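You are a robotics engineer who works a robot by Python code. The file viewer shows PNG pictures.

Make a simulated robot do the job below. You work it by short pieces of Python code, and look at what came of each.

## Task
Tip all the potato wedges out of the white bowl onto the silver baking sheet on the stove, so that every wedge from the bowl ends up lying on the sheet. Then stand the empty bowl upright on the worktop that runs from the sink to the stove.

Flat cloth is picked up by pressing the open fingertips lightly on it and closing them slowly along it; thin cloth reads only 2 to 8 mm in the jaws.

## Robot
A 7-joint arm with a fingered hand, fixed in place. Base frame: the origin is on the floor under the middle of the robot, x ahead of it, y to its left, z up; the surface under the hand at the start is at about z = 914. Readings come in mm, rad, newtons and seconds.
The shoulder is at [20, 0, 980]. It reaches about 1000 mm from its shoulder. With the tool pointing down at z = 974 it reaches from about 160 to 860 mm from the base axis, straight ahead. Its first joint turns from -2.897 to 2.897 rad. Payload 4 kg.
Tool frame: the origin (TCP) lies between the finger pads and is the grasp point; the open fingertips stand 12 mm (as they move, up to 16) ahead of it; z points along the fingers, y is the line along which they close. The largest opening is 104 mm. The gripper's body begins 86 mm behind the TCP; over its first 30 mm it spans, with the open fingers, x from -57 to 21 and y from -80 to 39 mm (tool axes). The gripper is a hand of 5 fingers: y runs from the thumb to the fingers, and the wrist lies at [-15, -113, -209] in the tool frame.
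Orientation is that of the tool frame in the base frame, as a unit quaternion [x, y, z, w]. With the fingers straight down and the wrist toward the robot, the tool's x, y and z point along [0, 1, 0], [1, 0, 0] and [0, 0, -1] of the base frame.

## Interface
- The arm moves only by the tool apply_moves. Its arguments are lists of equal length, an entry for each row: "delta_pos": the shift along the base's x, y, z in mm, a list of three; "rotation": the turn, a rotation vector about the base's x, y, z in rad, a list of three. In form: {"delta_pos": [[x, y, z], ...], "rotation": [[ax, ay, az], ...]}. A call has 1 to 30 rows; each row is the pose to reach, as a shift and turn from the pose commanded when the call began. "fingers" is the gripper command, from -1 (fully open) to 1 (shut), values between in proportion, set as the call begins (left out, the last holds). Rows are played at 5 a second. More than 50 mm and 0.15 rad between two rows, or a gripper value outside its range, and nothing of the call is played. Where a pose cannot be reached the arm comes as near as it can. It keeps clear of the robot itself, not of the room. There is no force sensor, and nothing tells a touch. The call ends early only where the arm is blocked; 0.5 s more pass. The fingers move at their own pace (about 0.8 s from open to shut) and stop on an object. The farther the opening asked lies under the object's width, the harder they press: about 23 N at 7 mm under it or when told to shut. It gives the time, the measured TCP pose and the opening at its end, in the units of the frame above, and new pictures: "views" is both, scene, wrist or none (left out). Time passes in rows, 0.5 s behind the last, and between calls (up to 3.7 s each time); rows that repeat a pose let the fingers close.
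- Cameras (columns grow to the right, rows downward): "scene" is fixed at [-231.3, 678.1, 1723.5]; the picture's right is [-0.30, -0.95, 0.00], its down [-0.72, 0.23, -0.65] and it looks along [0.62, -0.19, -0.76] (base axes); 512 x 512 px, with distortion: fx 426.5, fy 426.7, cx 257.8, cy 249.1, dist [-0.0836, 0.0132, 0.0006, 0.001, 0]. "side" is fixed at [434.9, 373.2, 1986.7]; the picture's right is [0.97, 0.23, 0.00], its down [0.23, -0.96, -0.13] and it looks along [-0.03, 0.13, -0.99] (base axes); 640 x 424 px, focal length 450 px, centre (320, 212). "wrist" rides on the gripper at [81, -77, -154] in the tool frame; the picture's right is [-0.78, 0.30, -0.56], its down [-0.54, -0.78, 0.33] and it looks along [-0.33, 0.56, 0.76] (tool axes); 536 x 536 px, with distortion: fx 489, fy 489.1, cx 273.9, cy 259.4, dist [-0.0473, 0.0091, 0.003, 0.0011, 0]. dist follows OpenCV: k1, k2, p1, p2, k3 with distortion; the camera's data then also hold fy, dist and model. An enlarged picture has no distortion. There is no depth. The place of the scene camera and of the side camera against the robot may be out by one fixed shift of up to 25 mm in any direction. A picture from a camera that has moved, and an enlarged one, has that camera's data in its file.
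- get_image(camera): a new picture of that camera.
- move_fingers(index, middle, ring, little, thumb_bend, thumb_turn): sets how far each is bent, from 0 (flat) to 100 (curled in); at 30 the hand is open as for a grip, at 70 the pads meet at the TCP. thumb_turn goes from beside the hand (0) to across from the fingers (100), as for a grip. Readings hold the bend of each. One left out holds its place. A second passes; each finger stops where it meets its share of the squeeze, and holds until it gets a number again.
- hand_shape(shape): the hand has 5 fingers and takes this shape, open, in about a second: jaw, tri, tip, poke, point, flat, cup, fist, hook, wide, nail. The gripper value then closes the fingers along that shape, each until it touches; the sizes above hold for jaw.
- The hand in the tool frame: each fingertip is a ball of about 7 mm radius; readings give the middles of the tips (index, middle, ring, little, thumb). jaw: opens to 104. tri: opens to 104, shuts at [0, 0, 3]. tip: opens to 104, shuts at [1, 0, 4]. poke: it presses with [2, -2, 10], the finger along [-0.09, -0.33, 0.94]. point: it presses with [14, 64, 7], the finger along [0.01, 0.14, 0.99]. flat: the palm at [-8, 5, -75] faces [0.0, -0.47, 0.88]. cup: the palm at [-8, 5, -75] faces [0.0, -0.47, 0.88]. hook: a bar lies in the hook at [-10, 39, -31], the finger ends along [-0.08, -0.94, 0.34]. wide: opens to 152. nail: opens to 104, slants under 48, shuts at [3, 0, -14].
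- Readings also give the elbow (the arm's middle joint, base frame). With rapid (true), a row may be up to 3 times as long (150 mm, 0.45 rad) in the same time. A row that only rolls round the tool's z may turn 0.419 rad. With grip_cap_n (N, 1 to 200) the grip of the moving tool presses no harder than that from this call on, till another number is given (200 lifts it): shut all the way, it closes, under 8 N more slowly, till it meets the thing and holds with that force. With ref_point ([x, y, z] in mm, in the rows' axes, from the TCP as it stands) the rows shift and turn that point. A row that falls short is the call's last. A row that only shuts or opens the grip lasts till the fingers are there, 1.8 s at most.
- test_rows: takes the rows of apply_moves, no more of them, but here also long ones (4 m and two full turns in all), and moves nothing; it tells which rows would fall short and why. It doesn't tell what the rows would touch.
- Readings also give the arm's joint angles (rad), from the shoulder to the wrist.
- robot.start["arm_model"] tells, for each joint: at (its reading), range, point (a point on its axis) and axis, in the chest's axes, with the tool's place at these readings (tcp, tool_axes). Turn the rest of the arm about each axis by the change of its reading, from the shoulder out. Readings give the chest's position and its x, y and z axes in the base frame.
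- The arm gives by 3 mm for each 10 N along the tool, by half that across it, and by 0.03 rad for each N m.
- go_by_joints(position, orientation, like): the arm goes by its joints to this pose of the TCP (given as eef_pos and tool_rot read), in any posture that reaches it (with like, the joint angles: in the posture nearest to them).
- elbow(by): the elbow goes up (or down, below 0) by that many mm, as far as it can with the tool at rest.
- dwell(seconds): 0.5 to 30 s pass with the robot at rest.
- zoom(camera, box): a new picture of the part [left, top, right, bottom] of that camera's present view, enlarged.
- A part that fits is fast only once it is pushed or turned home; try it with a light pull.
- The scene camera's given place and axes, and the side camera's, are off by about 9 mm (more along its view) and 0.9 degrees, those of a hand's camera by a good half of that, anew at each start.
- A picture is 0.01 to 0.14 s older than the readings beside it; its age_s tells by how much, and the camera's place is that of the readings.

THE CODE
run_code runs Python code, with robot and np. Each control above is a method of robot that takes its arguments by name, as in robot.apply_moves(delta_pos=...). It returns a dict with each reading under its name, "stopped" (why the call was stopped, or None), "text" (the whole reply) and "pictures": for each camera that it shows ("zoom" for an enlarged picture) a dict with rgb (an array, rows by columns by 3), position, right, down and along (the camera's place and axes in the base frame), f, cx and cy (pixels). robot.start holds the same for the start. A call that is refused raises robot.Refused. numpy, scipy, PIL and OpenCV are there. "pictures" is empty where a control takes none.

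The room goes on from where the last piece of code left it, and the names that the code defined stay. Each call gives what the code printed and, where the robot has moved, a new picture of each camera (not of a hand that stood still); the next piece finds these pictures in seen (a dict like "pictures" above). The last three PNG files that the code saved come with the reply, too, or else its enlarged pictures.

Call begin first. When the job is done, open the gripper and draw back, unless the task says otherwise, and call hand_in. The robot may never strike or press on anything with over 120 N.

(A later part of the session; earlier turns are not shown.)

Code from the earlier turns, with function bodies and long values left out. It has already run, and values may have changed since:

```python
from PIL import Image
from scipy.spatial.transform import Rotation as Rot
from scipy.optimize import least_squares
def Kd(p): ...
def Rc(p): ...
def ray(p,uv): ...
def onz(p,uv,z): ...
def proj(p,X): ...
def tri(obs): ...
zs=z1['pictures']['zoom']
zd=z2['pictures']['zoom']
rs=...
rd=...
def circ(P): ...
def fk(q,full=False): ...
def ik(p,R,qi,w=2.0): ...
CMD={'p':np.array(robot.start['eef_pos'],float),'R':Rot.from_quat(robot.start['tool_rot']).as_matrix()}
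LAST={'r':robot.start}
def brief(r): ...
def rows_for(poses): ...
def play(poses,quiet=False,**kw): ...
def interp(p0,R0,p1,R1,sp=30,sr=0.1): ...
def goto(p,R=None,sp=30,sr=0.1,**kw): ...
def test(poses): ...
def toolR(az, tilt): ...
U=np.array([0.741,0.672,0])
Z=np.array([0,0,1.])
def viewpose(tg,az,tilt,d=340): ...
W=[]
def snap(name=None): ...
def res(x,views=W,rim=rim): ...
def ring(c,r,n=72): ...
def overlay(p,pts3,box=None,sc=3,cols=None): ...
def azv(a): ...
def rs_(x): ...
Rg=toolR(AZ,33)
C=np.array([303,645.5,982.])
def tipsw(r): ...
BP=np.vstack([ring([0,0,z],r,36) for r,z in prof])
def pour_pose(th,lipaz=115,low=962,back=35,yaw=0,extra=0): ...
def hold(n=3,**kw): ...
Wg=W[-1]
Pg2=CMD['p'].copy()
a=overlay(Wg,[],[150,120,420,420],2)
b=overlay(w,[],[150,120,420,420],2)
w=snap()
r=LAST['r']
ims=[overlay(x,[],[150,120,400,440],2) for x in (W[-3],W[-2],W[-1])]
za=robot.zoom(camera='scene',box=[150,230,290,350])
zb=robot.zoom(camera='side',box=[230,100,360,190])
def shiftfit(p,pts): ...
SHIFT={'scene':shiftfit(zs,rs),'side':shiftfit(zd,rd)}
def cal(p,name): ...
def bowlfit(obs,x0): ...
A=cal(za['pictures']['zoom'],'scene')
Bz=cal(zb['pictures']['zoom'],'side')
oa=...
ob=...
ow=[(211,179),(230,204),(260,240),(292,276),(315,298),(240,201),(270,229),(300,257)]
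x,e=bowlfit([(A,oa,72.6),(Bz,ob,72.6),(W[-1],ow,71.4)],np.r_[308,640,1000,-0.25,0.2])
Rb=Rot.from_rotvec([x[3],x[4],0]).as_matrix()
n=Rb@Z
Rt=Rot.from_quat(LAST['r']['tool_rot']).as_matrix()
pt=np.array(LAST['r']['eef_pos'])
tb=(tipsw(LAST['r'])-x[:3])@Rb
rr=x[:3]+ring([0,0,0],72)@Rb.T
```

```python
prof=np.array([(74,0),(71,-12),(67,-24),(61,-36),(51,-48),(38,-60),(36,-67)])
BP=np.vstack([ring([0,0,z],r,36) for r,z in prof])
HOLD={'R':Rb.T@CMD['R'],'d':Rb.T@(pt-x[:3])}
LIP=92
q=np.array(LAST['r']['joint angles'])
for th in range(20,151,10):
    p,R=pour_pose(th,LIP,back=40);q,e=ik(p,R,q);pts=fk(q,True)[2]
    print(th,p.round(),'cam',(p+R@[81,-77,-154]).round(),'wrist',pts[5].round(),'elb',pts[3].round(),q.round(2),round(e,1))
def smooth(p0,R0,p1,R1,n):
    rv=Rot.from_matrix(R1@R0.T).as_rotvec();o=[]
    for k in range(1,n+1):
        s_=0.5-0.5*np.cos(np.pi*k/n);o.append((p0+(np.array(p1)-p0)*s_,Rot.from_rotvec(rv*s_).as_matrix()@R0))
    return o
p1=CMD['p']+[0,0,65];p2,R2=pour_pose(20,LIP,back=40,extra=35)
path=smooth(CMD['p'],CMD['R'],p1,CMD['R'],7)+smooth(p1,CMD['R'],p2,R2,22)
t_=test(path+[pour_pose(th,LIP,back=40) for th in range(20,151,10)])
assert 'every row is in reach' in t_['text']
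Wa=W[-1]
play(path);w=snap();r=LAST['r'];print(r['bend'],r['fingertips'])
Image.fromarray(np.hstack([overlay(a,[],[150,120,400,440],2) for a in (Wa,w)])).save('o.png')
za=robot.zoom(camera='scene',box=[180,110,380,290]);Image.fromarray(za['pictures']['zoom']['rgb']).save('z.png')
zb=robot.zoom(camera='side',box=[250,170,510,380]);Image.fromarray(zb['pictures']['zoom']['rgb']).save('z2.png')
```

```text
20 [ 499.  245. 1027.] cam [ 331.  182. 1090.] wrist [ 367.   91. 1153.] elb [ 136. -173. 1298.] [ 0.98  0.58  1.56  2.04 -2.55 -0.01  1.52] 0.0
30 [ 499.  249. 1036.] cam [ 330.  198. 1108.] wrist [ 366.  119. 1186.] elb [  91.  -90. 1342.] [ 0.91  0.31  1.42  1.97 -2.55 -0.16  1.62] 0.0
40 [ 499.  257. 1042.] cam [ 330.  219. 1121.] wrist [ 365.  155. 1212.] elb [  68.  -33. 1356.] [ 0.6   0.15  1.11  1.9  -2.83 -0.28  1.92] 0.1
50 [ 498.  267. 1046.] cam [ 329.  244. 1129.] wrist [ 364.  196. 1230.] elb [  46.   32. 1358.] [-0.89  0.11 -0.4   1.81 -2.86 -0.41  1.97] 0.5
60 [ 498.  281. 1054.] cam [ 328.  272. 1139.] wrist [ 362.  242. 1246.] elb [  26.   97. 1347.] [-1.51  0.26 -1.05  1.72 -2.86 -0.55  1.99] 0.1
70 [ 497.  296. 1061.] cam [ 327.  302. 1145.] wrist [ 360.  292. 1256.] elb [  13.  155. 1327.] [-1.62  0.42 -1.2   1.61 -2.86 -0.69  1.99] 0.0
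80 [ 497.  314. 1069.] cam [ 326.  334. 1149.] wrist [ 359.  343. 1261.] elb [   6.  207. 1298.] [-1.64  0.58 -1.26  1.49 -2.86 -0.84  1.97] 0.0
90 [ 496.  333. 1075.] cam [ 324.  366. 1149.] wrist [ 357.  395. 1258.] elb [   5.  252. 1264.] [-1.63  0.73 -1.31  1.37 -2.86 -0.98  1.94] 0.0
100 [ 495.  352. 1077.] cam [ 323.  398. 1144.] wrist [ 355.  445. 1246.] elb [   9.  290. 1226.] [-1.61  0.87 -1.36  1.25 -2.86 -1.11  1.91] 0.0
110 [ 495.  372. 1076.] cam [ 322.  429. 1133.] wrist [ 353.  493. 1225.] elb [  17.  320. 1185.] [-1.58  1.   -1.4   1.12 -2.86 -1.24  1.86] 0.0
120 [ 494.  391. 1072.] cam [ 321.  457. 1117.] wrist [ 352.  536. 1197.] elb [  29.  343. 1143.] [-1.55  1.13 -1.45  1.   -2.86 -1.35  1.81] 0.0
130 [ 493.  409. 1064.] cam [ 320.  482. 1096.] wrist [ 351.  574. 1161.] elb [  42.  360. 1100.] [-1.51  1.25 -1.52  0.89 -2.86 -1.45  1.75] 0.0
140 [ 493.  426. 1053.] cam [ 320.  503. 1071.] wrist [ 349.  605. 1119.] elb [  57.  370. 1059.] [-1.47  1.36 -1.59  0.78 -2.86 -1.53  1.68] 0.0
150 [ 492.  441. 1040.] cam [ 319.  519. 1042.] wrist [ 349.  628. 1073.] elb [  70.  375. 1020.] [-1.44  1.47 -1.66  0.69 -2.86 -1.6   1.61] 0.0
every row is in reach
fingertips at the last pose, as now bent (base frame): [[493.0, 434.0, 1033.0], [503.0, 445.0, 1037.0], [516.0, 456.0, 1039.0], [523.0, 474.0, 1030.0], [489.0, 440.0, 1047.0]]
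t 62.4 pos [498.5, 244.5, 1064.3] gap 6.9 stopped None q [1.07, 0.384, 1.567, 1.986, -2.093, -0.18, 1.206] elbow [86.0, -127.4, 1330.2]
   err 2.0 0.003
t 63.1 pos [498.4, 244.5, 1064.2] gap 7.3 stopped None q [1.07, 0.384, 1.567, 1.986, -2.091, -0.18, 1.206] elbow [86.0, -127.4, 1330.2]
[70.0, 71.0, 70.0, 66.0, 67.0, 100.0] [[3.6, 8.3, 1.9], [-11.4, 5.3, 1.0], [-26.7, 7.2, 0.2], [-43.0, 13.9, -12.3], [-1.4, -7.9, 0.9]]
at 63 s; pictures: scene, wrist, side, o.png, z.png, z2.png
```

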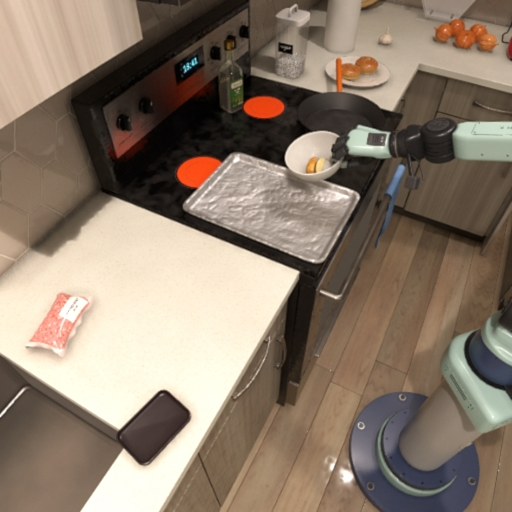

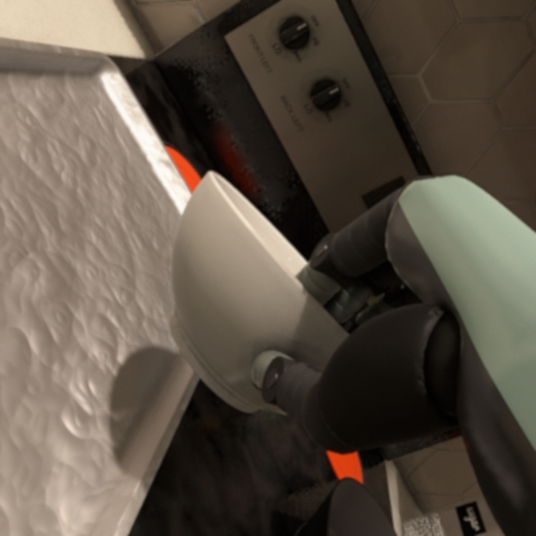

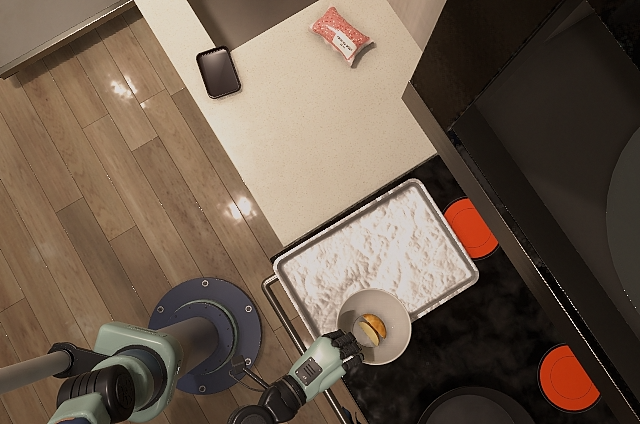

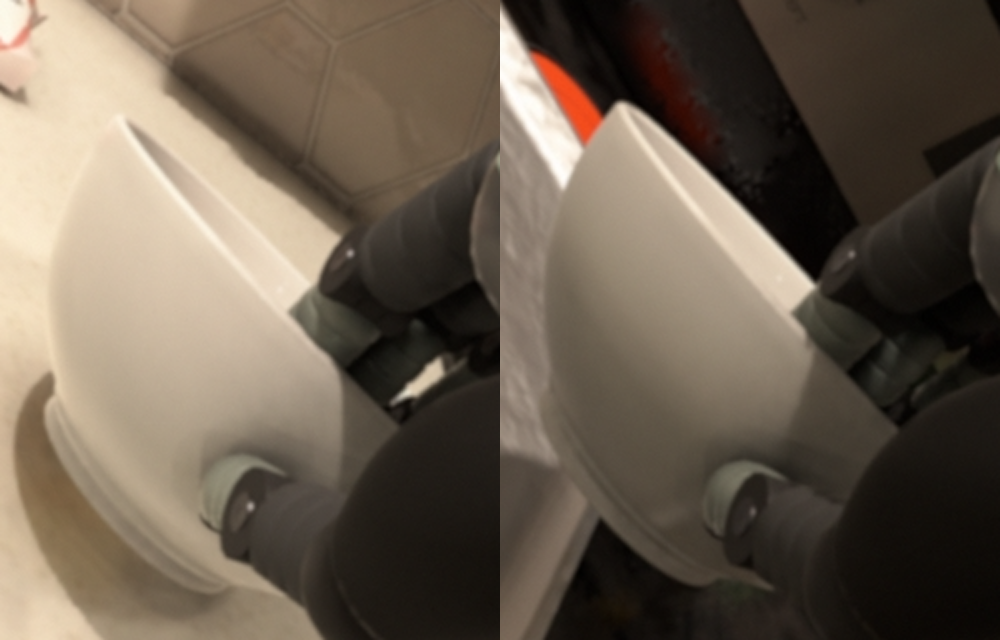

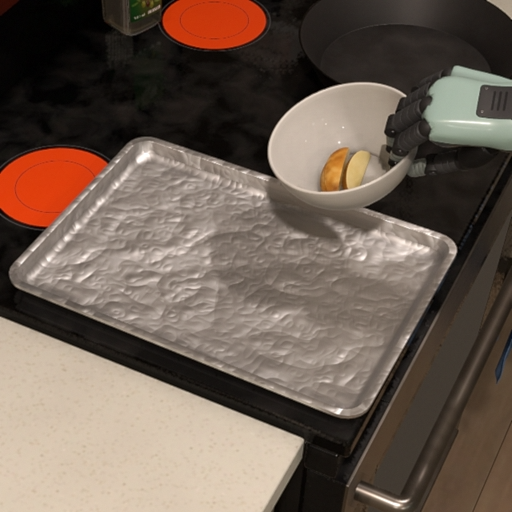

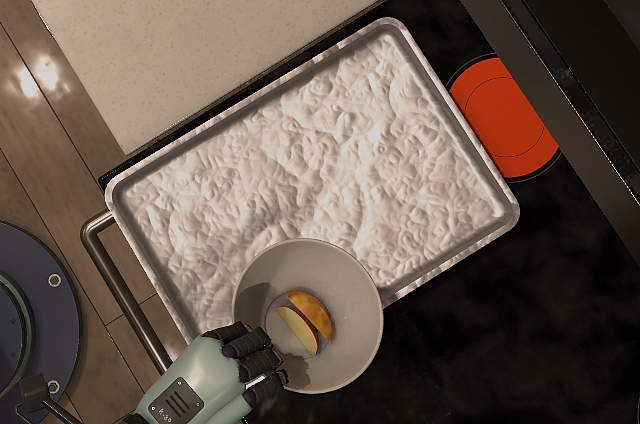

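```python
def look(prev=None):
    w=snap();r=LAST['r'];print(r['bend'],r['fingertips'])
    Image.fromarray(np.hstack([overlay(a,[],[130,100,400,440],2) for a in (W[-2],w)])).save('o.png')
    global za,zb
    za=robot.zoom(camera='scene',box=[180,110,380,290]);Image.fromarray(za['pictures']['zoom']['rgb']).save('z.png')
    zb=robot.zoom(camera='side',box=[250,170,510,380]);Image.fromarray(zb['pictures']['zoom']['rgb']).save('z2.png')
path=[]
n=18
for k in range(1,n+1):
    s_=0.5-0.5*np.cos(np.pi*k/n)
    path.append(pour_pose(20+50*s_,LIP,back=40-8*s_,extra=35*(1-s_)))
play(path);look()
```

```text
t 68.3 pos [496.5, 306.4, 1061.6] gap 6.1 stopped None q [-1.649, 0.478, -1.258, 1.592, -2.775, -0.719, 1.944] elbow [5.3, 173.9, 1318.6]
   err 2.3 0.002
t 69.0 pos [496.5, 306.3, 1061.7] gap 6.1 stopped None q [-1.649, 0.478, -1.26, 1.59, -2.773, -0.721, 1.944] elbow [7.5, 171.5, 1319.2]
[71.0, 71.0, 70.0, 67.0, 68.0, 100.0] [[6.0, 5.9, 1.7], [-10.8, 5.0, 1.9], [-27.4, 6.9, 0.4], [-42.8, 11.8, -11.9], [0.1, -8.3, 1.4]]
at 69 s; pictures: scene, wrist, side, o.png, z.png, z2.png
```

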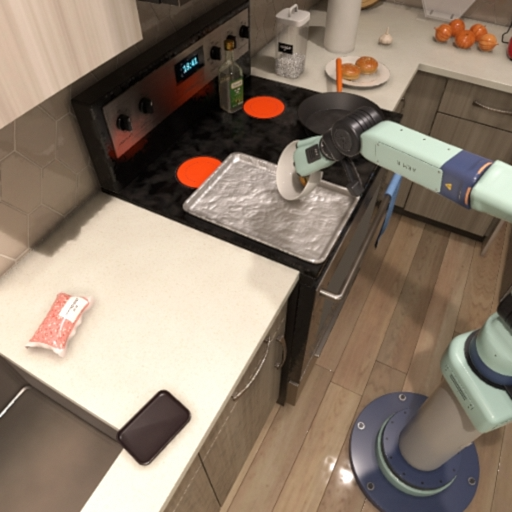

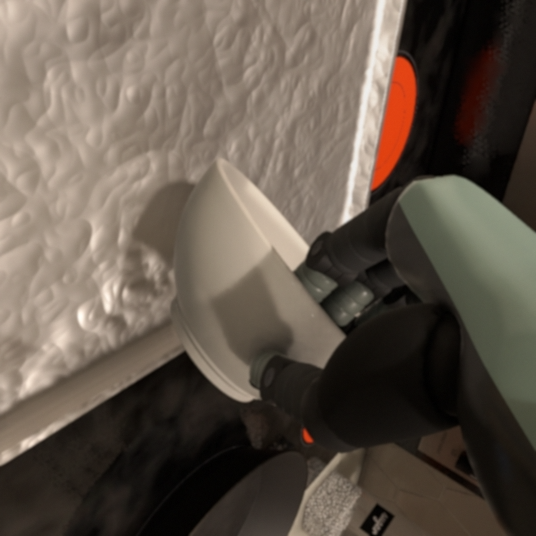

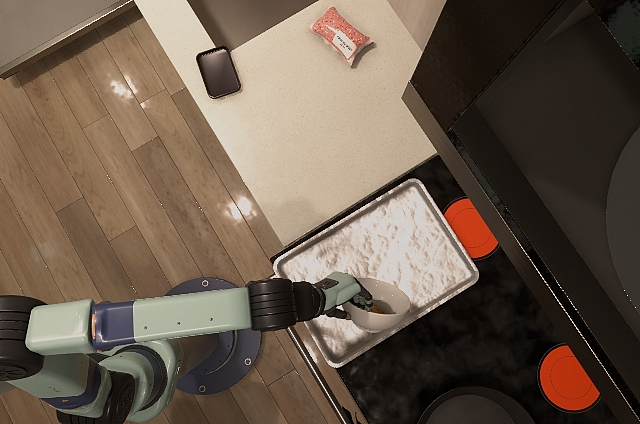

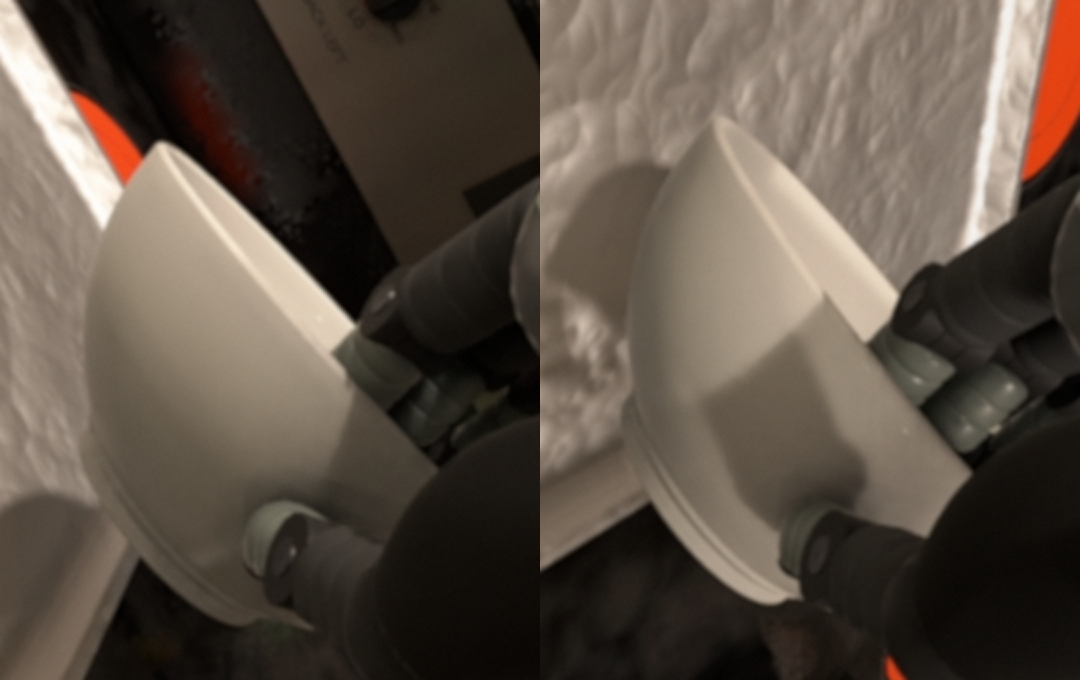

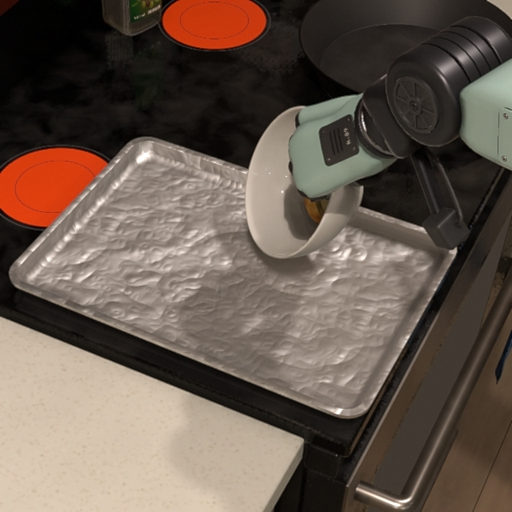

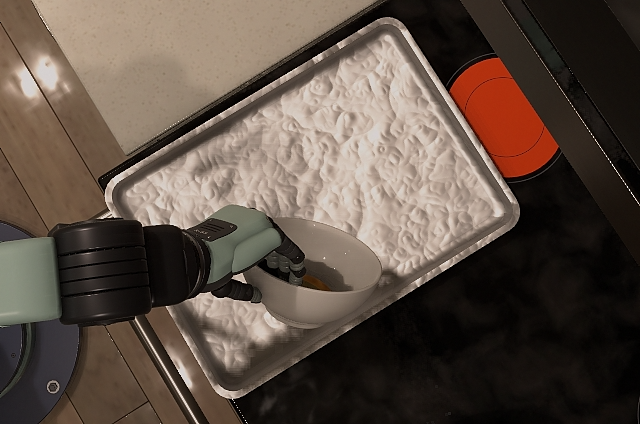

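```python
def predict():
    Rt=Rot.from_quat(LAST['r']['tool_rot']).as_matrix();pt=np.array(LAST['r']['eef_pos'])
    Rb=Rt@HOLD['R'].T;c=pt-Rb@HOLD['d'];n=Rb@Z
    ax=np.cross(Z,n);ax=ax/np.linalg.norm(ax)*np.arccos(n[2])
    return np.r_[c,ax[:2]]
def report(obs):
    x0=predict();x,e=bowlfit(obs,x0);print('pred',x0,'\nfit ',x,e)
    Rb=Rot.from_rotvec([x[3],x[4],0]).as_matrix();n=Rb@Z
    P=x[:3]+BP@Rb.T;rr=x[:3]+ring([0,0,0],72)@Rb.T
    print('tilt',np.degrees(np.arccos(n[2])),'toward az',np.degrees(np.arctan2(n[1],n[0])),'lowest',P[P[:,2].argmin()],'lip',rr[rr[:,2].argmin()])
    Rt=Rot.from_quat(LAST['r']['tool_rot']).as_matrix();pt=np.array(LAST['r']['eef_pos'])
    print('centre in tool',Rt.T@(x[:3]-pt),'normal in tool',Rt.T@n)
    tb=(tipsw(LAST['r'])-x[:3])@Rb;print('tips r,z',np.c_[np.linalg.norm(tb[:,:2],axis=1),tb[:,2]].round(1).tolist())
    Image.fromarray(overlay(W[-1],[rr,x[:3]+ring([0,0,-66],36)@Rb.T],[130,100,400,440],2)).save('o.png')
    return x,Rb
A=cal(za['pictures']['zoom'],'scene');Bz=cal(zb['pictures']['zoom'],'side')
oa=[(298,106),(275,119),(254,155),(246,200),(251,235),(265,253),(282,257),(305,247),(322,223),(330,198)]
ob=[(280,217),(315,221),(350,235),(374,255),(381,272),(370,286),(340,292),(305,288),(275,277)]
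ow=[(219,158),(235,190),(255,225),(273,249),(300,283),(330,319),(245,179),(275,209),(303,241)]
x,Rb=report([(A,oa,72.6),(Bz,ob,72.6),(W[-1],ow,71.4)])
```

```text
pred [ 550.372  344.306 1033.626   -1.224   -0.04 ] 
fit  [ 542.22   353.098 1030.611   -1.133   -0.062] 1.5628168058443774
tilt 64.98504613979452 toward az 93.11666041513502 lowest [545.501 359.827 959.837] lip [538.202 383.354 965.4  ]
centre in tool [-14.734  66.484  24.693] normal in tool [-0.194  0.639 -0.744]
tips r,z [[63.0, -25.6], [61.5, -23.1], [63.2, -17.5], [71.5, -2.2], [72.4, -33.3]]
at 69 s; pictures: o.png
```

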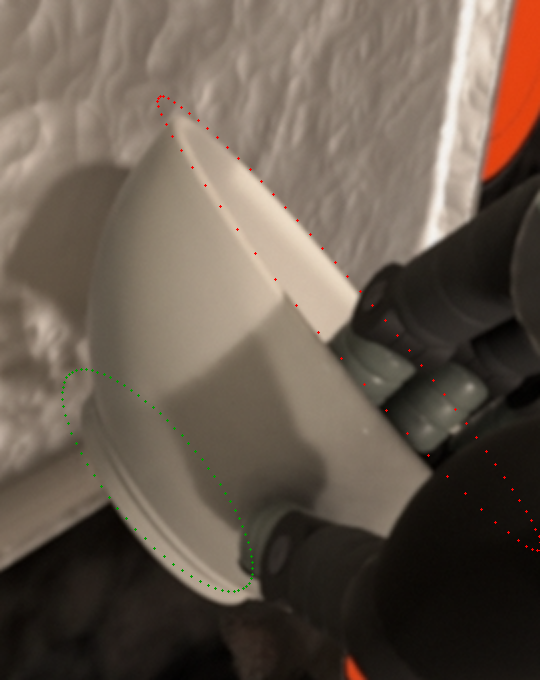

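```python
path=[]
n=20
for k in range(1,n+1):
    s_=k/n
    path.append(pour_pose(70+38*s_,LIP,back=32+5*s_,low=962-5*s_))
play(path);look()
```

```text
t 73.6 pos [495.3, 372.0, 1071.9] gap 7.0 stopped None q [-1.588, 1.19, -1.71, 1.141, -2.48, -1.306, 1.684] elbow [15.1, 354.0, 1123.8]
   err 1.2 0.005
t 74.3 pos [495.3, 371.8, 1072.3] gap 7.9 stopped None q [-1.588, 1.189, -1.71, 1.141, -2.48, -1.306, 1.684] elbow [14.8, 350.9, 1120.0]
[71.0, 71.0, 69.0, 68.0, 68.0, 100.0] [[5.9, 8.1, 3.2], [-9.8, 6.0, 1.0], [-28.0, 7.3, 1.2], [-42.1, 12.5, -13.2], [-0.4, -6.3, 1.1]]
at 74 s; pictures: scene, wrist, side, o.png, z.png, z2.png
```

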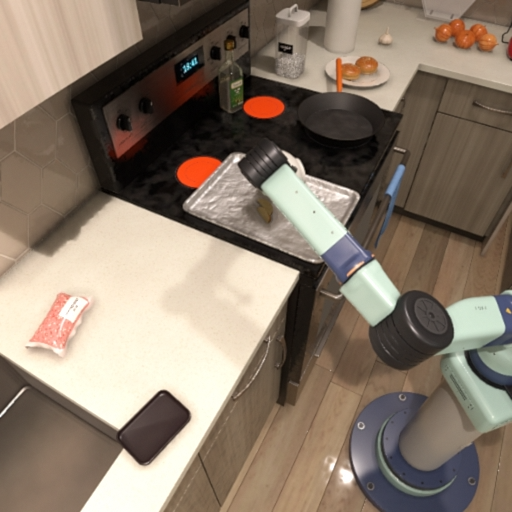

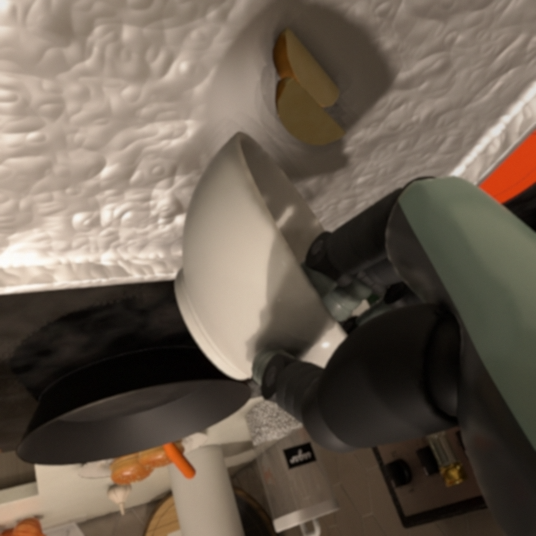

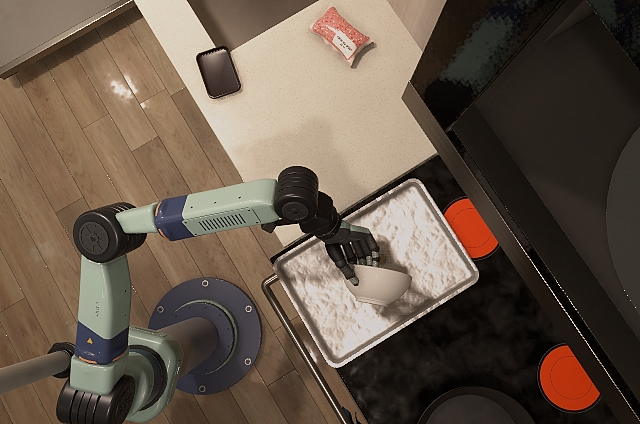

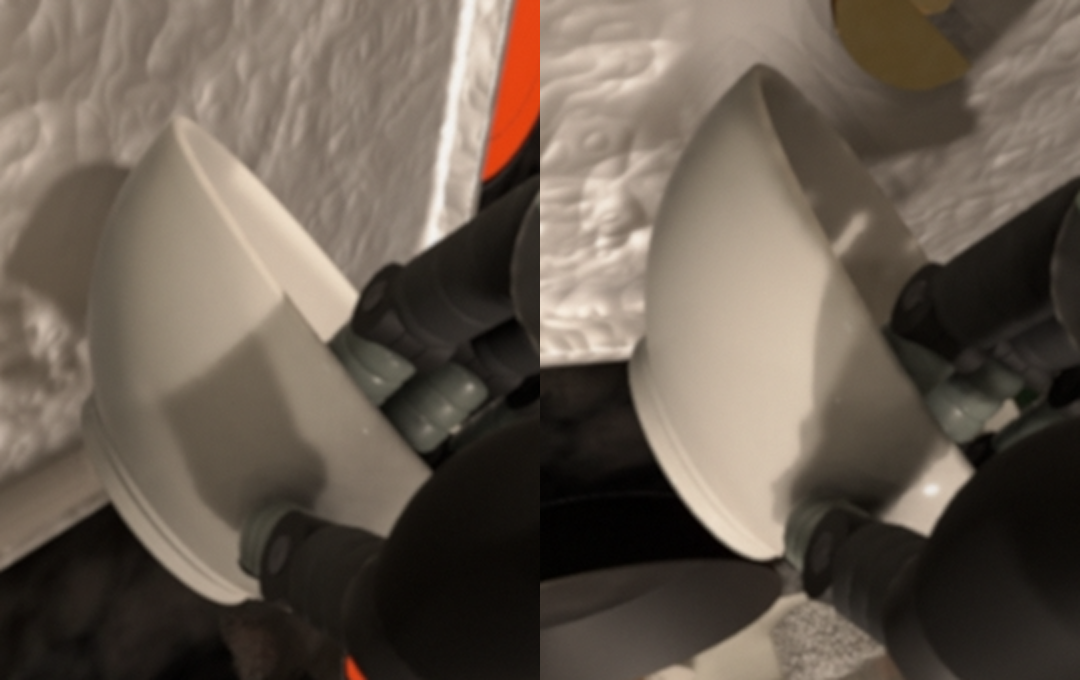

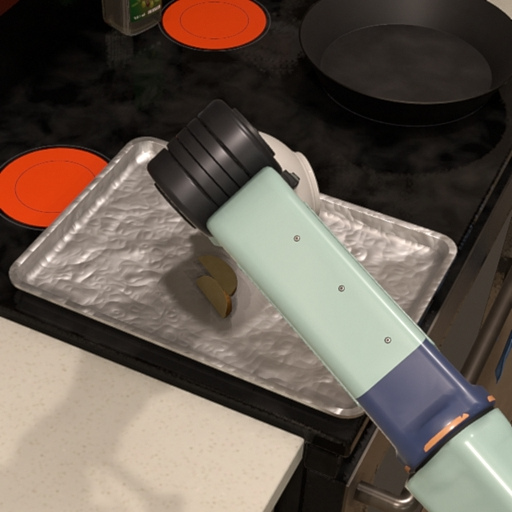

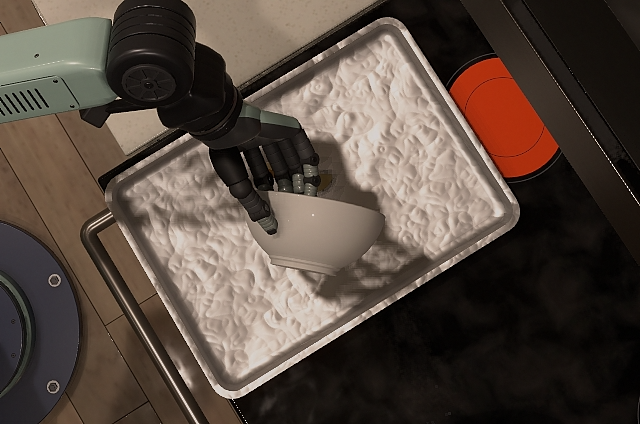

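```python
path=[]
n=26
for k in range(1,n+1):
    s_=0.5-0.5*np.cos(np.pi*k/n)
    path.append(pour_pose(108-88*s_,LIP,back=37+10*s_,low=957,extra=min(40,k*4)))
t_=test(path)
play(path);look()
```

```text
every row is in reach
fingertips at the last pose, as now bent (base frame): [[498.0, 248.0, 1062.0], [509.0, 238.0, 1068.0], [524.0, 231.0, 1076.0], [529.0, 224.0, 1094.0], [497.0, 232.0, 1059.0]]
t 80.0 pos [498.7, 237.1, 1062.2] gap 7.5 stopped None q [-1.559, 0.262, -1.48, 1.991, -1.436, -0.82, 0.944] elbow [22.0, 98.2, 1349.4]
   err 1.1 0.004
t 80.7 pos [498.8, 237.2, 1062.3] gap 7.5 stopped None q [-1.559, 0.264, -1.48, 1.991, -1.438, -0.822, 0.946] elbow [22.0, 98.2, 1349.4]
[71.0, 71.0, 69.0, 69.0, 67.0, 100.0] [[6.5, 8.0, 2.3], [-9.9, 6.2, 1.9], [-28.0, 7.3, 1.2], [-42.1, 12.5, -13.2], [0.6, -7.4, 1.0]]
at 81 s; pictures: scene, wrist, side, o.png, z.png, z2.png
```

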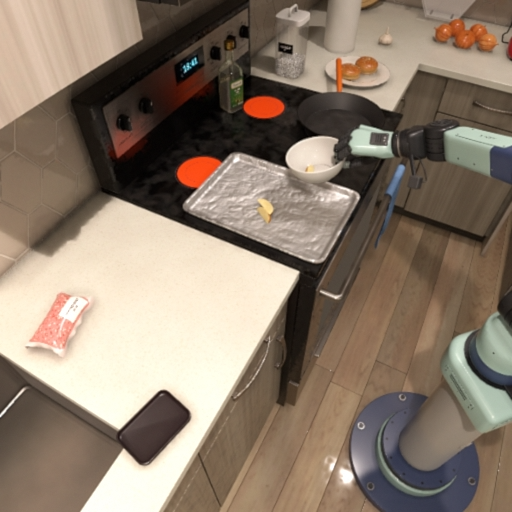

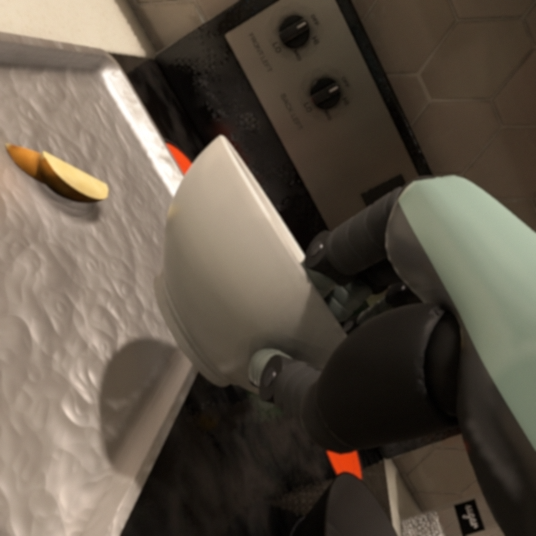

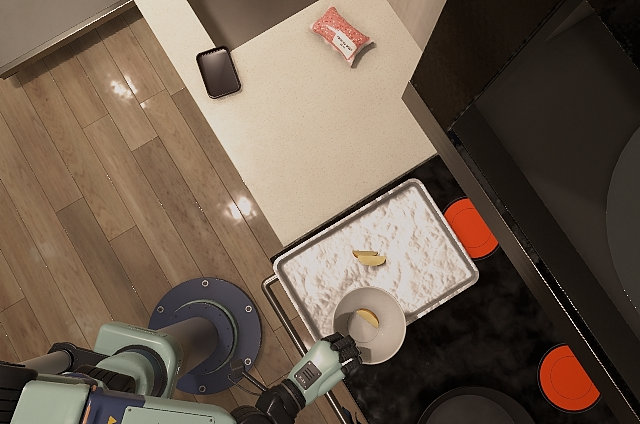

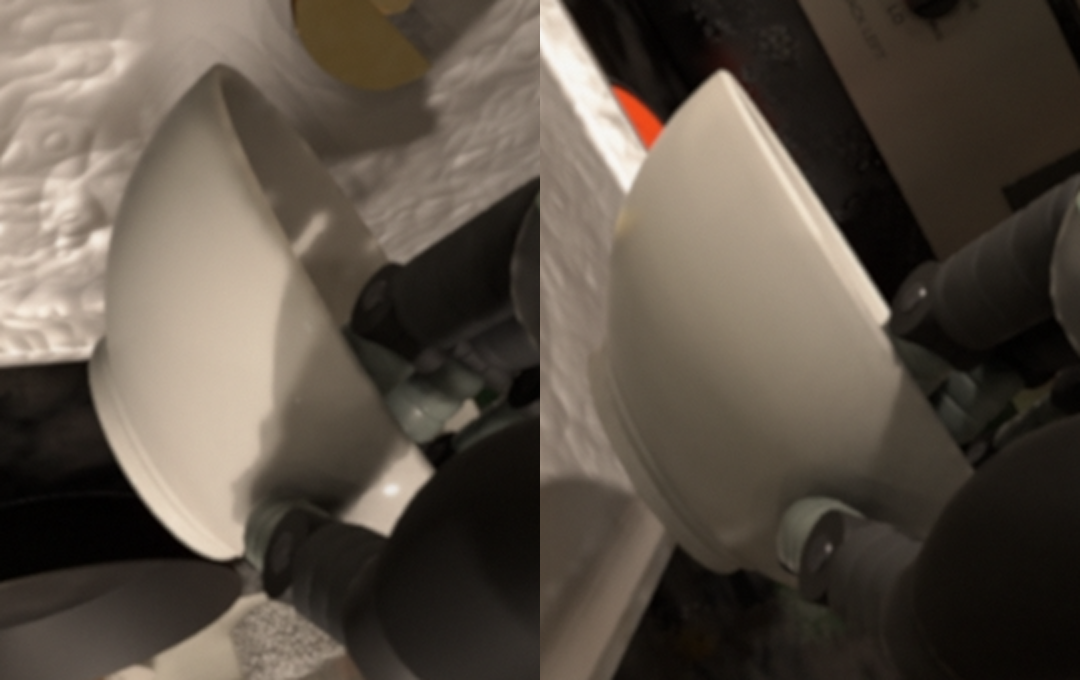

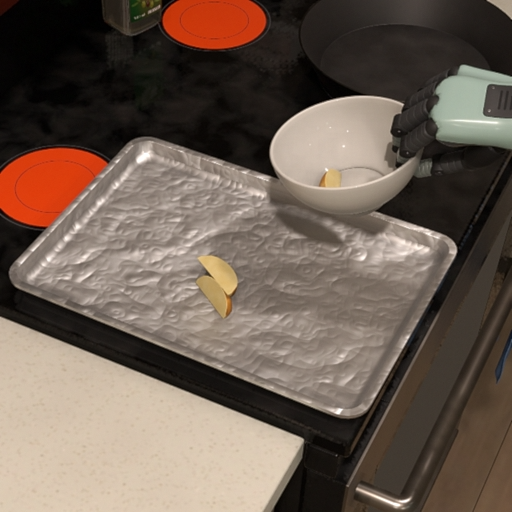

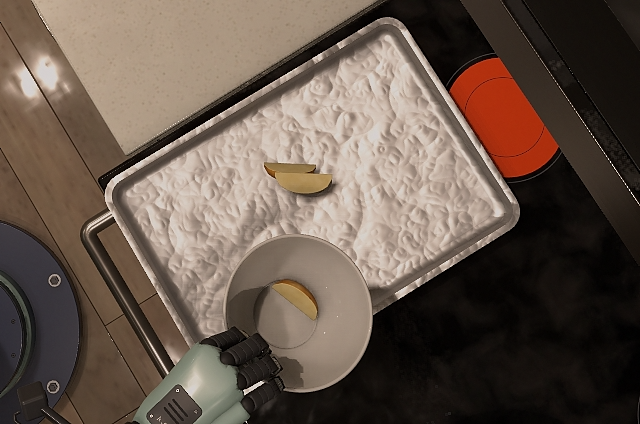

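```python
A=cal(za['pictures']['zoom'],'scene');Bz=cal(zb['pictures']['zoom'],'side')
oa=[(270,150),(277,130),(300,110),(335,98),(365,95),(395,100),(276,170),(298,184),(330,189),(365,185),(393,173)]
ob=[(223,305),(232,272),(260,244),(297,234),(335,245),(362,272),(373,312),(363,352),(335,381),(298,392)]
ow=[(221,135),(240,167),(270,215),(300,258),(325,297),(338,320),(250,170),(280,213),(303,248)]
x,Rb=report([(A,oa,72.6),(Bz,ob,72.6),(W[-1],ow,71.4)])
print('wedges',onz(Bz,[(290,168),(303,182)],935))
zc=robot.zoom(camera='side',box=[335,235,405,281]);Image.fromarray(zc['pictures']['zoom']['rgb']).save('z.png')
zc=robot.zoom(camera='wrist',box=[0,110,130,240]);Image.fromarray(zc['pictures']['zoom']['rgb']).save('z2.png')
```

```text
pred [ 552.295  283.845 1072.166   -0.35    -0.014] 
fit  [ 536.985  299.936 1075.243   -0.191    0.093] 0.6871200397887537
tilt 12.15903478400534 toward az 64.0127771620606 lowest [ 548.449  317.704 1002.182] lip [ 566.706  363.738 1060.08 ]
centre in tool [-4.315 70.275 24.582] normal in tool [-0.329  0.626 -0.707]
tips r,z [[61.4, -26.8], [64.5, -22.3], [69.6, -15.1], [78.6, 2.9], [74.1, -33.6]]
wedges [[512.013 438.591 935.   ]
 [529.629 426.744 935.   ]]
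at 81 s; pictures: o.png, z.png, z2.png
```

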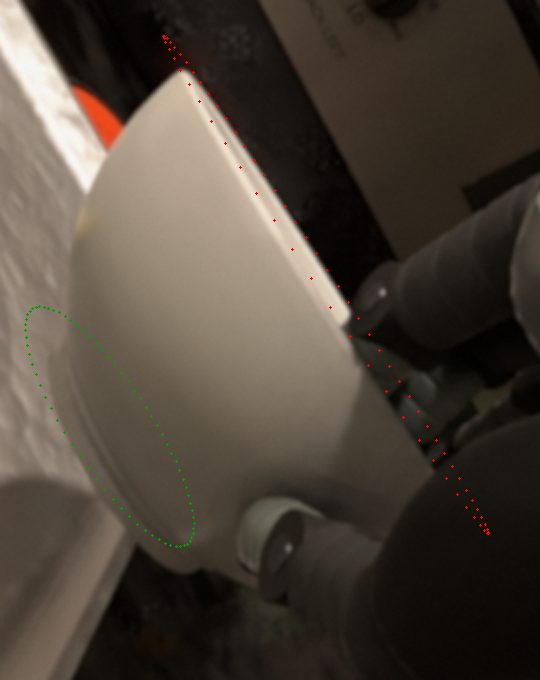

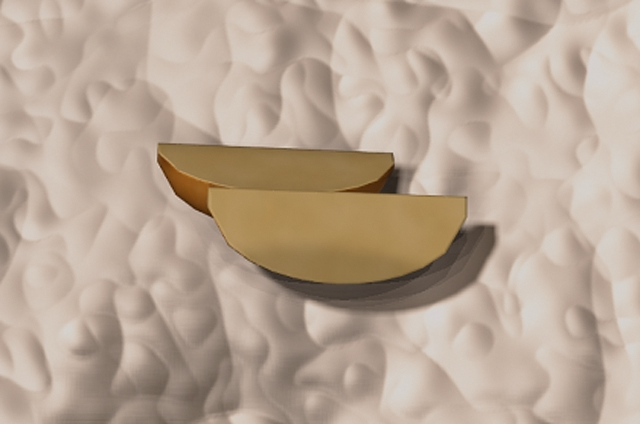

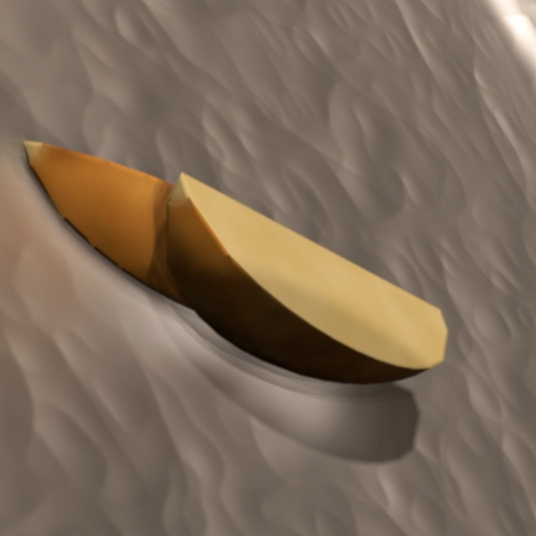

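```python
pt=np.array(LAST['r']['eef_pos'])
HOLD={'R':Rb.T@CMD['R'],'d':Rb.T@(pt-x[:3])}
LIP=92
SHC=np.array([549,399,0.])+55*U
q=np.array(LAST['r']['joint angles'])
for th in range(20,151,10):
    p,R=pour_pose(th,LIP,back=35,low=958);q,e=ik(p,R,q);pts=fk(q,True)[2]
    print(th,p.round(),'cam',(p+R@[81,-77,-154]).round(),'wrist',pts[5].round(),'elb',pts[3].round(),q.round(2),round(e,1))
p2,R2=pour_pose(20,LIP,back=35,extra=35)
path=smooth(CMD['p'],CMD['R'],p2,R2,8)
n=16
for k in range(1,n+1):
    s_=k/n
    path.append(pour_pose(20+60*s_,LIP,back=35,low=962,extra=35*(1-s_)))
n=16
for k in range(1,n+1):
    s_=k/n
    path.append(pour_pose(80+34*s_,LIP,back=35,low=962-6*s_))
t_=test(path+[pour_pose(th,LIP,back=35,low=956) for th in (120,130,140)])
assert 'every row is in reach' in t_['text']
play(path);look()
```

```text
20 [ 557.  268. 1027.] cam [ 384.  212. 1081.] wrist [ 414.  133. 1161.] elb [  68.  190. 1306.] [-1.32  0.54 -1.29  1.86 -1.27 -0.87  0.82] 0.0
30 [ 557.  274. 1038.] cam [ 383.  228. 1101.] wrist [ 413.  163. 1194.] elb [  50.  208. 1297.] [-1.43  0.59 -1.4   1.79 -1.48 -0.82  0.98] 0.0
40 [ 557.  282. 1048.] cam [ 383.  248. 1116.] wrist [ 412.  201. 1219.] elb [  38.  238. 1276.] [-1.49  0.68 -1.49  1.7  -1.67 -0.83  1.13] 0.0
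50 [ 556.  295. 1055.] cam [ 382.  273. 1127.] wrist [ 411.  244. 1236.] elb [  32.  269. 1249.] [-1.53  0.79 -1.56  1.61 -1.82 -0.88  1.26] 0.0
60 [ 556.  311. 1065.] cam [ 381.  301. 1139.] wrist [ 409.  292. 1251.] elb [  30.  295. 1219.] [-1.54  0.89 -1.62  1.5  -1.96 -0.95  1.37] 0.0
70 [ 555.  329. 1074.] cam [ 380.  333. 1147.] wrist [ 407.  343. 1260.] elb [  35.  317. 1190.] [-1.52  0.99 -1.66  1.37 -2.08 -1.04  1.46] 0.0
80 [ 554.  350. 1083.] cam [ 379.  366. 1153.] wrist [ 405.  396. 1263.] elb [  44.  333. 1162.] [-1.5   1.07 -1.7   1.23 -2.18 -1.14  1.52] 0.0
90 [ 554.  372. 1089.] cam [ 377.  400. 1155.] wrist [ 403.  448. 1258.] elb [  59.  344. 1137.] [-1.46  1.14 -1.72  1.08 -2.27 -1.24  1.56] 0.0
100 [ 553.  395. 1092.] cam [ 376.  434. 1151.] wrist [ 402.  499. 1244.] elb [  77.  351. 1114.] [-1.41  1.21 -1.74  0.92 -2.35 -1.35  1.59] 0.0
110 [ 552.  418. 1091.] cam [ 375.  466. 1141.] wrist [ 400.  547. 1222.] elb [  99.  355. 1092.] [-1.35  1.27 -1.77  0.74 -2.42 -1.46  1.6 ] 0.0
120 [ 551.  440. 1086.] cam [ 374.  496. 1126.] wrist [ 398.  590. 1191.] elb [ 126.  353. 1072.] [-1.28  1.33 -1.79  0.55 -2.48 -1.57  1.61] 0.0
130 [ 551.  461. 1077.] cam [ 373.  524. 1105.] wrist [ 397.  627. 1153.] elb [ 164.  344. 1055.] [-1.17  1.37 -1.81  0.29 -2.53 -1.71  1.61] 0.0
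140 [ 550.  481. 1064.] cam [ 372.  547. 1080.] wrist [ 391.  651. 1108.] elb [ 200.  329. 1042.] [-1.07  1.41 -1.85  0.03 -2.57 -1.83  1.61] 6.7
150 [ 549.  498. 1048.] cam [ 372.  566. 1051.] wrist [ 383.  663. 1059.] elb [ 196.  335. 1018.] [-1.09  1.47 -1.91  0.03 -2.63 -1.84  1.52] 16.4
would fall short: row 22 (row 22: joint 4 at its end (1 is at the shoulder); short by 10.0 mm and 0.052 rad; no clear posture reaches the last pose from here; it does with the tool turned by [0.157, 0.297, 0.401] rad about the base axes)
fingertips at the last pose, as now bent (base frame): [[548.0, 474.0, 1056.0], [559.0, 485.0, 1059.0], [572.0, 498.0, 1059.0], [575.0, 517.0, 1053.0], [547.0, 480.0, 1070.0]]
Traceback (most recent call last):
  File "code22", line 21, in <module>
    assert 'every row is in reach' in t_['text']
           ^^^^^^^^^^^^^^^^^^^^^^^^^^^^^^^^^^^^^
AssertionError
at 81 s; pictures: scene, wrist, side
```

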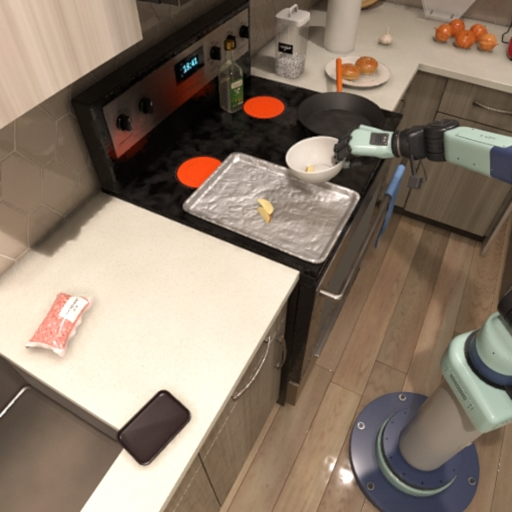

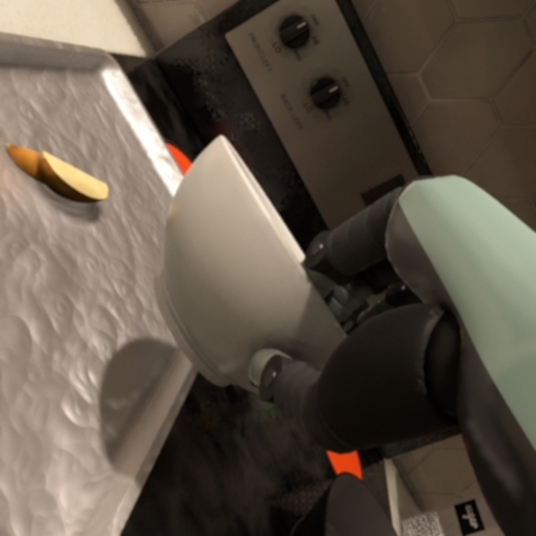

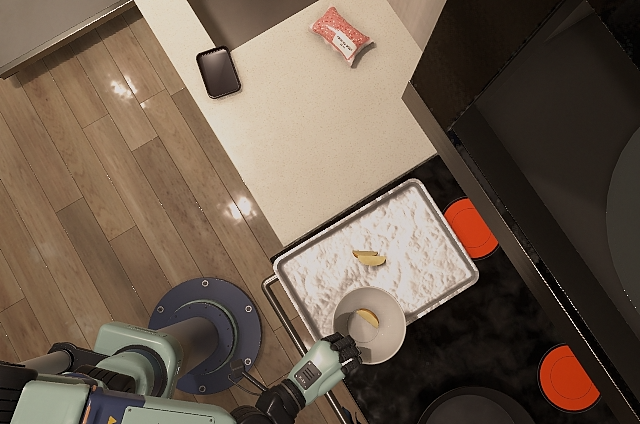

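```python
LIP=112;YAW=8
SHC=np.array([549,399,0.])+55*U
def pp(th,**k): return pour_pose(th,LIP,back=48,yaw=YAW,**k)
q=np.array(LAST['r']['joint angles'])
for th in range(20,151,10):
    p,R=pp(th,low=958);q,e=ik(p,R,q);pts=fk(q,True)[2]
    print(th,p.round(),'cam',(p+R@[81,-77,-154]).round(),'wrist',pts[5].round(),'elb',pts[3].round(),q.round(2),round(e,1))
p2,R2=pp(20,extra=35)
path=smooth(CMD['p'],CMD['R'],p2,R2,9)
n=16
for k in range(1,n+1):
    s_=k/n
    path.append(pp(20+60*s_,low=962,extra=35*(1-s_)))
n=16
for k in range(1,n+1):
    s_=k/n
    path.append(pp(80+34*s_,low=962-6*s_))
t_=test(path+[pp(th,low=956) for th in (120,130,140)])
assert 'every row is in reach' in t_['text']
play(path[:25]);play(path[25:]);look()
```

```text
20 [ 608.  259. 1023.] cam [ 442.  176. 1065.] wrist [ 478.  101. 1146.] elb [ 137.  204. 1278.] [-1.05  0.67 -1.17  1.71 -1.19 -1.13  0.7 ] 0.0
30 [ 606.  263. 1034.] cam [ 437.  187. 1077.] wrist [ 468.  126. 1172.] elb [ 115.  216. 1278.] [-1.16  0.67 -1.27  1.69 -1.29 -1.04  0.7 ] 0.0
40 [ 603.  271. 1042.] cam [ 431.  202. 1086.] wrist [ 456.  157. 1191.] elb [  92.  231. 1273.] [-1.27  0.69 -1.36  1.67 -1.39 -0.95  0.7 ] 0.0
50 [ 599.  281. 1048.] cam [ 424.  220. 1091.] wrist [ 442.  192. 1203.] elb [  71.  251. 1261.] [-1.37  0.74 -1.44  1.66 -1.49 -0.88  0.72] 0.0
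60 [ 594.  295. 1056.] cam [ 416.  240. 1098.] wrist [ 426.  231. 1214.] elb [  49.  274. 1242.] [-1.46  0.81 -1.52  1.63 -1.6  -0.82  0.77] 0.0
70 [ 587.  310. 1065.] cam [ 407.  262. 1103.] wrist [ 409.  272. 1219.] elb [  30.  297. 1217.] [-1.54  0.9  -1.6   1.59 -1.71 -0.79  0.83] 0.0
80 [ 580.  328. 1073.] cam [ 398.  285. 1107.] wrist [ 392.  314. 1220.] elb [  14.  320. 1186.] [-1.59  1.   -1.66  1.55 -1.81 -0.79  0.89] 0.0
90 [ 572.  347. 1080.] cam [ 388.  309. 1108.] wrist [ 376.  356. 1214.] elb [   1.  339. 1151.] [-1.63  1.1  -1.73  1.51 -1.91 -0.79  0.95] 0.0
100 [ 564.  367. 1083.] cam [ 378.  333. 1105.] wrist [ 359.  396. 1201.] elb [  -8.  355. 1114.] [-1.65  1.21 -1.78  1.46 -2.   -0.8   0.99] 0.0
110 [ 556.  387. 1082.] cam [ 369.  356. 1097.] wrist [ 344.  433. 1181.] elb [ -15.  366. 1075.] [-1.67  1.32 -1.82  1.42 -2.08 -0.82  1.03] 0.0
120 [ 548.  406. 1078.] cam [ 361.  377. 1085.] wrist [ 331.  467. 1153.] elb [ -19.  374. 1036.] [-1.67  1.42 -1.86  1.38 -2.16 -0.83  1.05] 0.0
130 [ 541.  425. 1070.] cam [ 353.  396. 1069.] wrist [ 319.  496. 1120.] elb [-21. 377. 997.] [-1.68  1.53 -1.9   1.34 -2.24 -0.84  1.07] 0.0
140 [ 534.  442. 1058.] cam [ 346.  413. 1050.] wrist [ 310.  519. 1082.] elb [-21. 377. 958.] [-1.68  1.63 -1.93  1.31 -2.31 -0.84  1.08] 0.0
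150 [ 528.  457. 1043.] cam [ 341.  426. 1028.] wrist [ 303.  535. 1040.] elb [-19. 373. 920.] [-1.68  1.73 -1.96  1.29 -2.37 -0.84  1.08] 0.0
every row is in reach
fingertips at the last pose, as now bent (base frame): [[537.0, 436.0, 1050.0], [541.0, 451.0, 1054.0], [546.0, 468.0, 1056.0], [539.0, 486.0, 1050.0], [531.0, 440.0, 1064.0]]
t 86.2 pos [577.6, 327.0, 1078.1] gap 6.5 stopped None q [-1.6, 0.922, -1.604, 1.548, -1.916, -0.73, 0.925] elbow [12.3, 301.7, 1208.4]
   err 2.8 0.004
t 90.1 pos [551.4, 394.3, 1080.9] gap 7.7 stopped None q [-1.688, 1.306, -1.778, 1.405, -2.21, -0.778, 1.08] elbow [-22.2, 363.9, 1076.5]
   err 2.6 0.002
t 90.8 pos [551.4, 394.2, 1080.6] gap 7.7 stopped None q [-1.688, 1.309, -1.78, 1.407, -2.21, -0.775, 1.08] elbow [-21.4, 364.6, 1078.0]
[71.0, 71.0, 70.0, 68.0, 68.0, 100.0] [[5.3, 6.5, 2.4], [-10.8, 5.6, 1.0], [-27.5, 7.5, 0.1], [-43.0, 11.7, -12.8], [0.7, -6.8, 0.7]]
at 91 s; pictures: scene, wrist, side, o.png, z.png, z2.png
```

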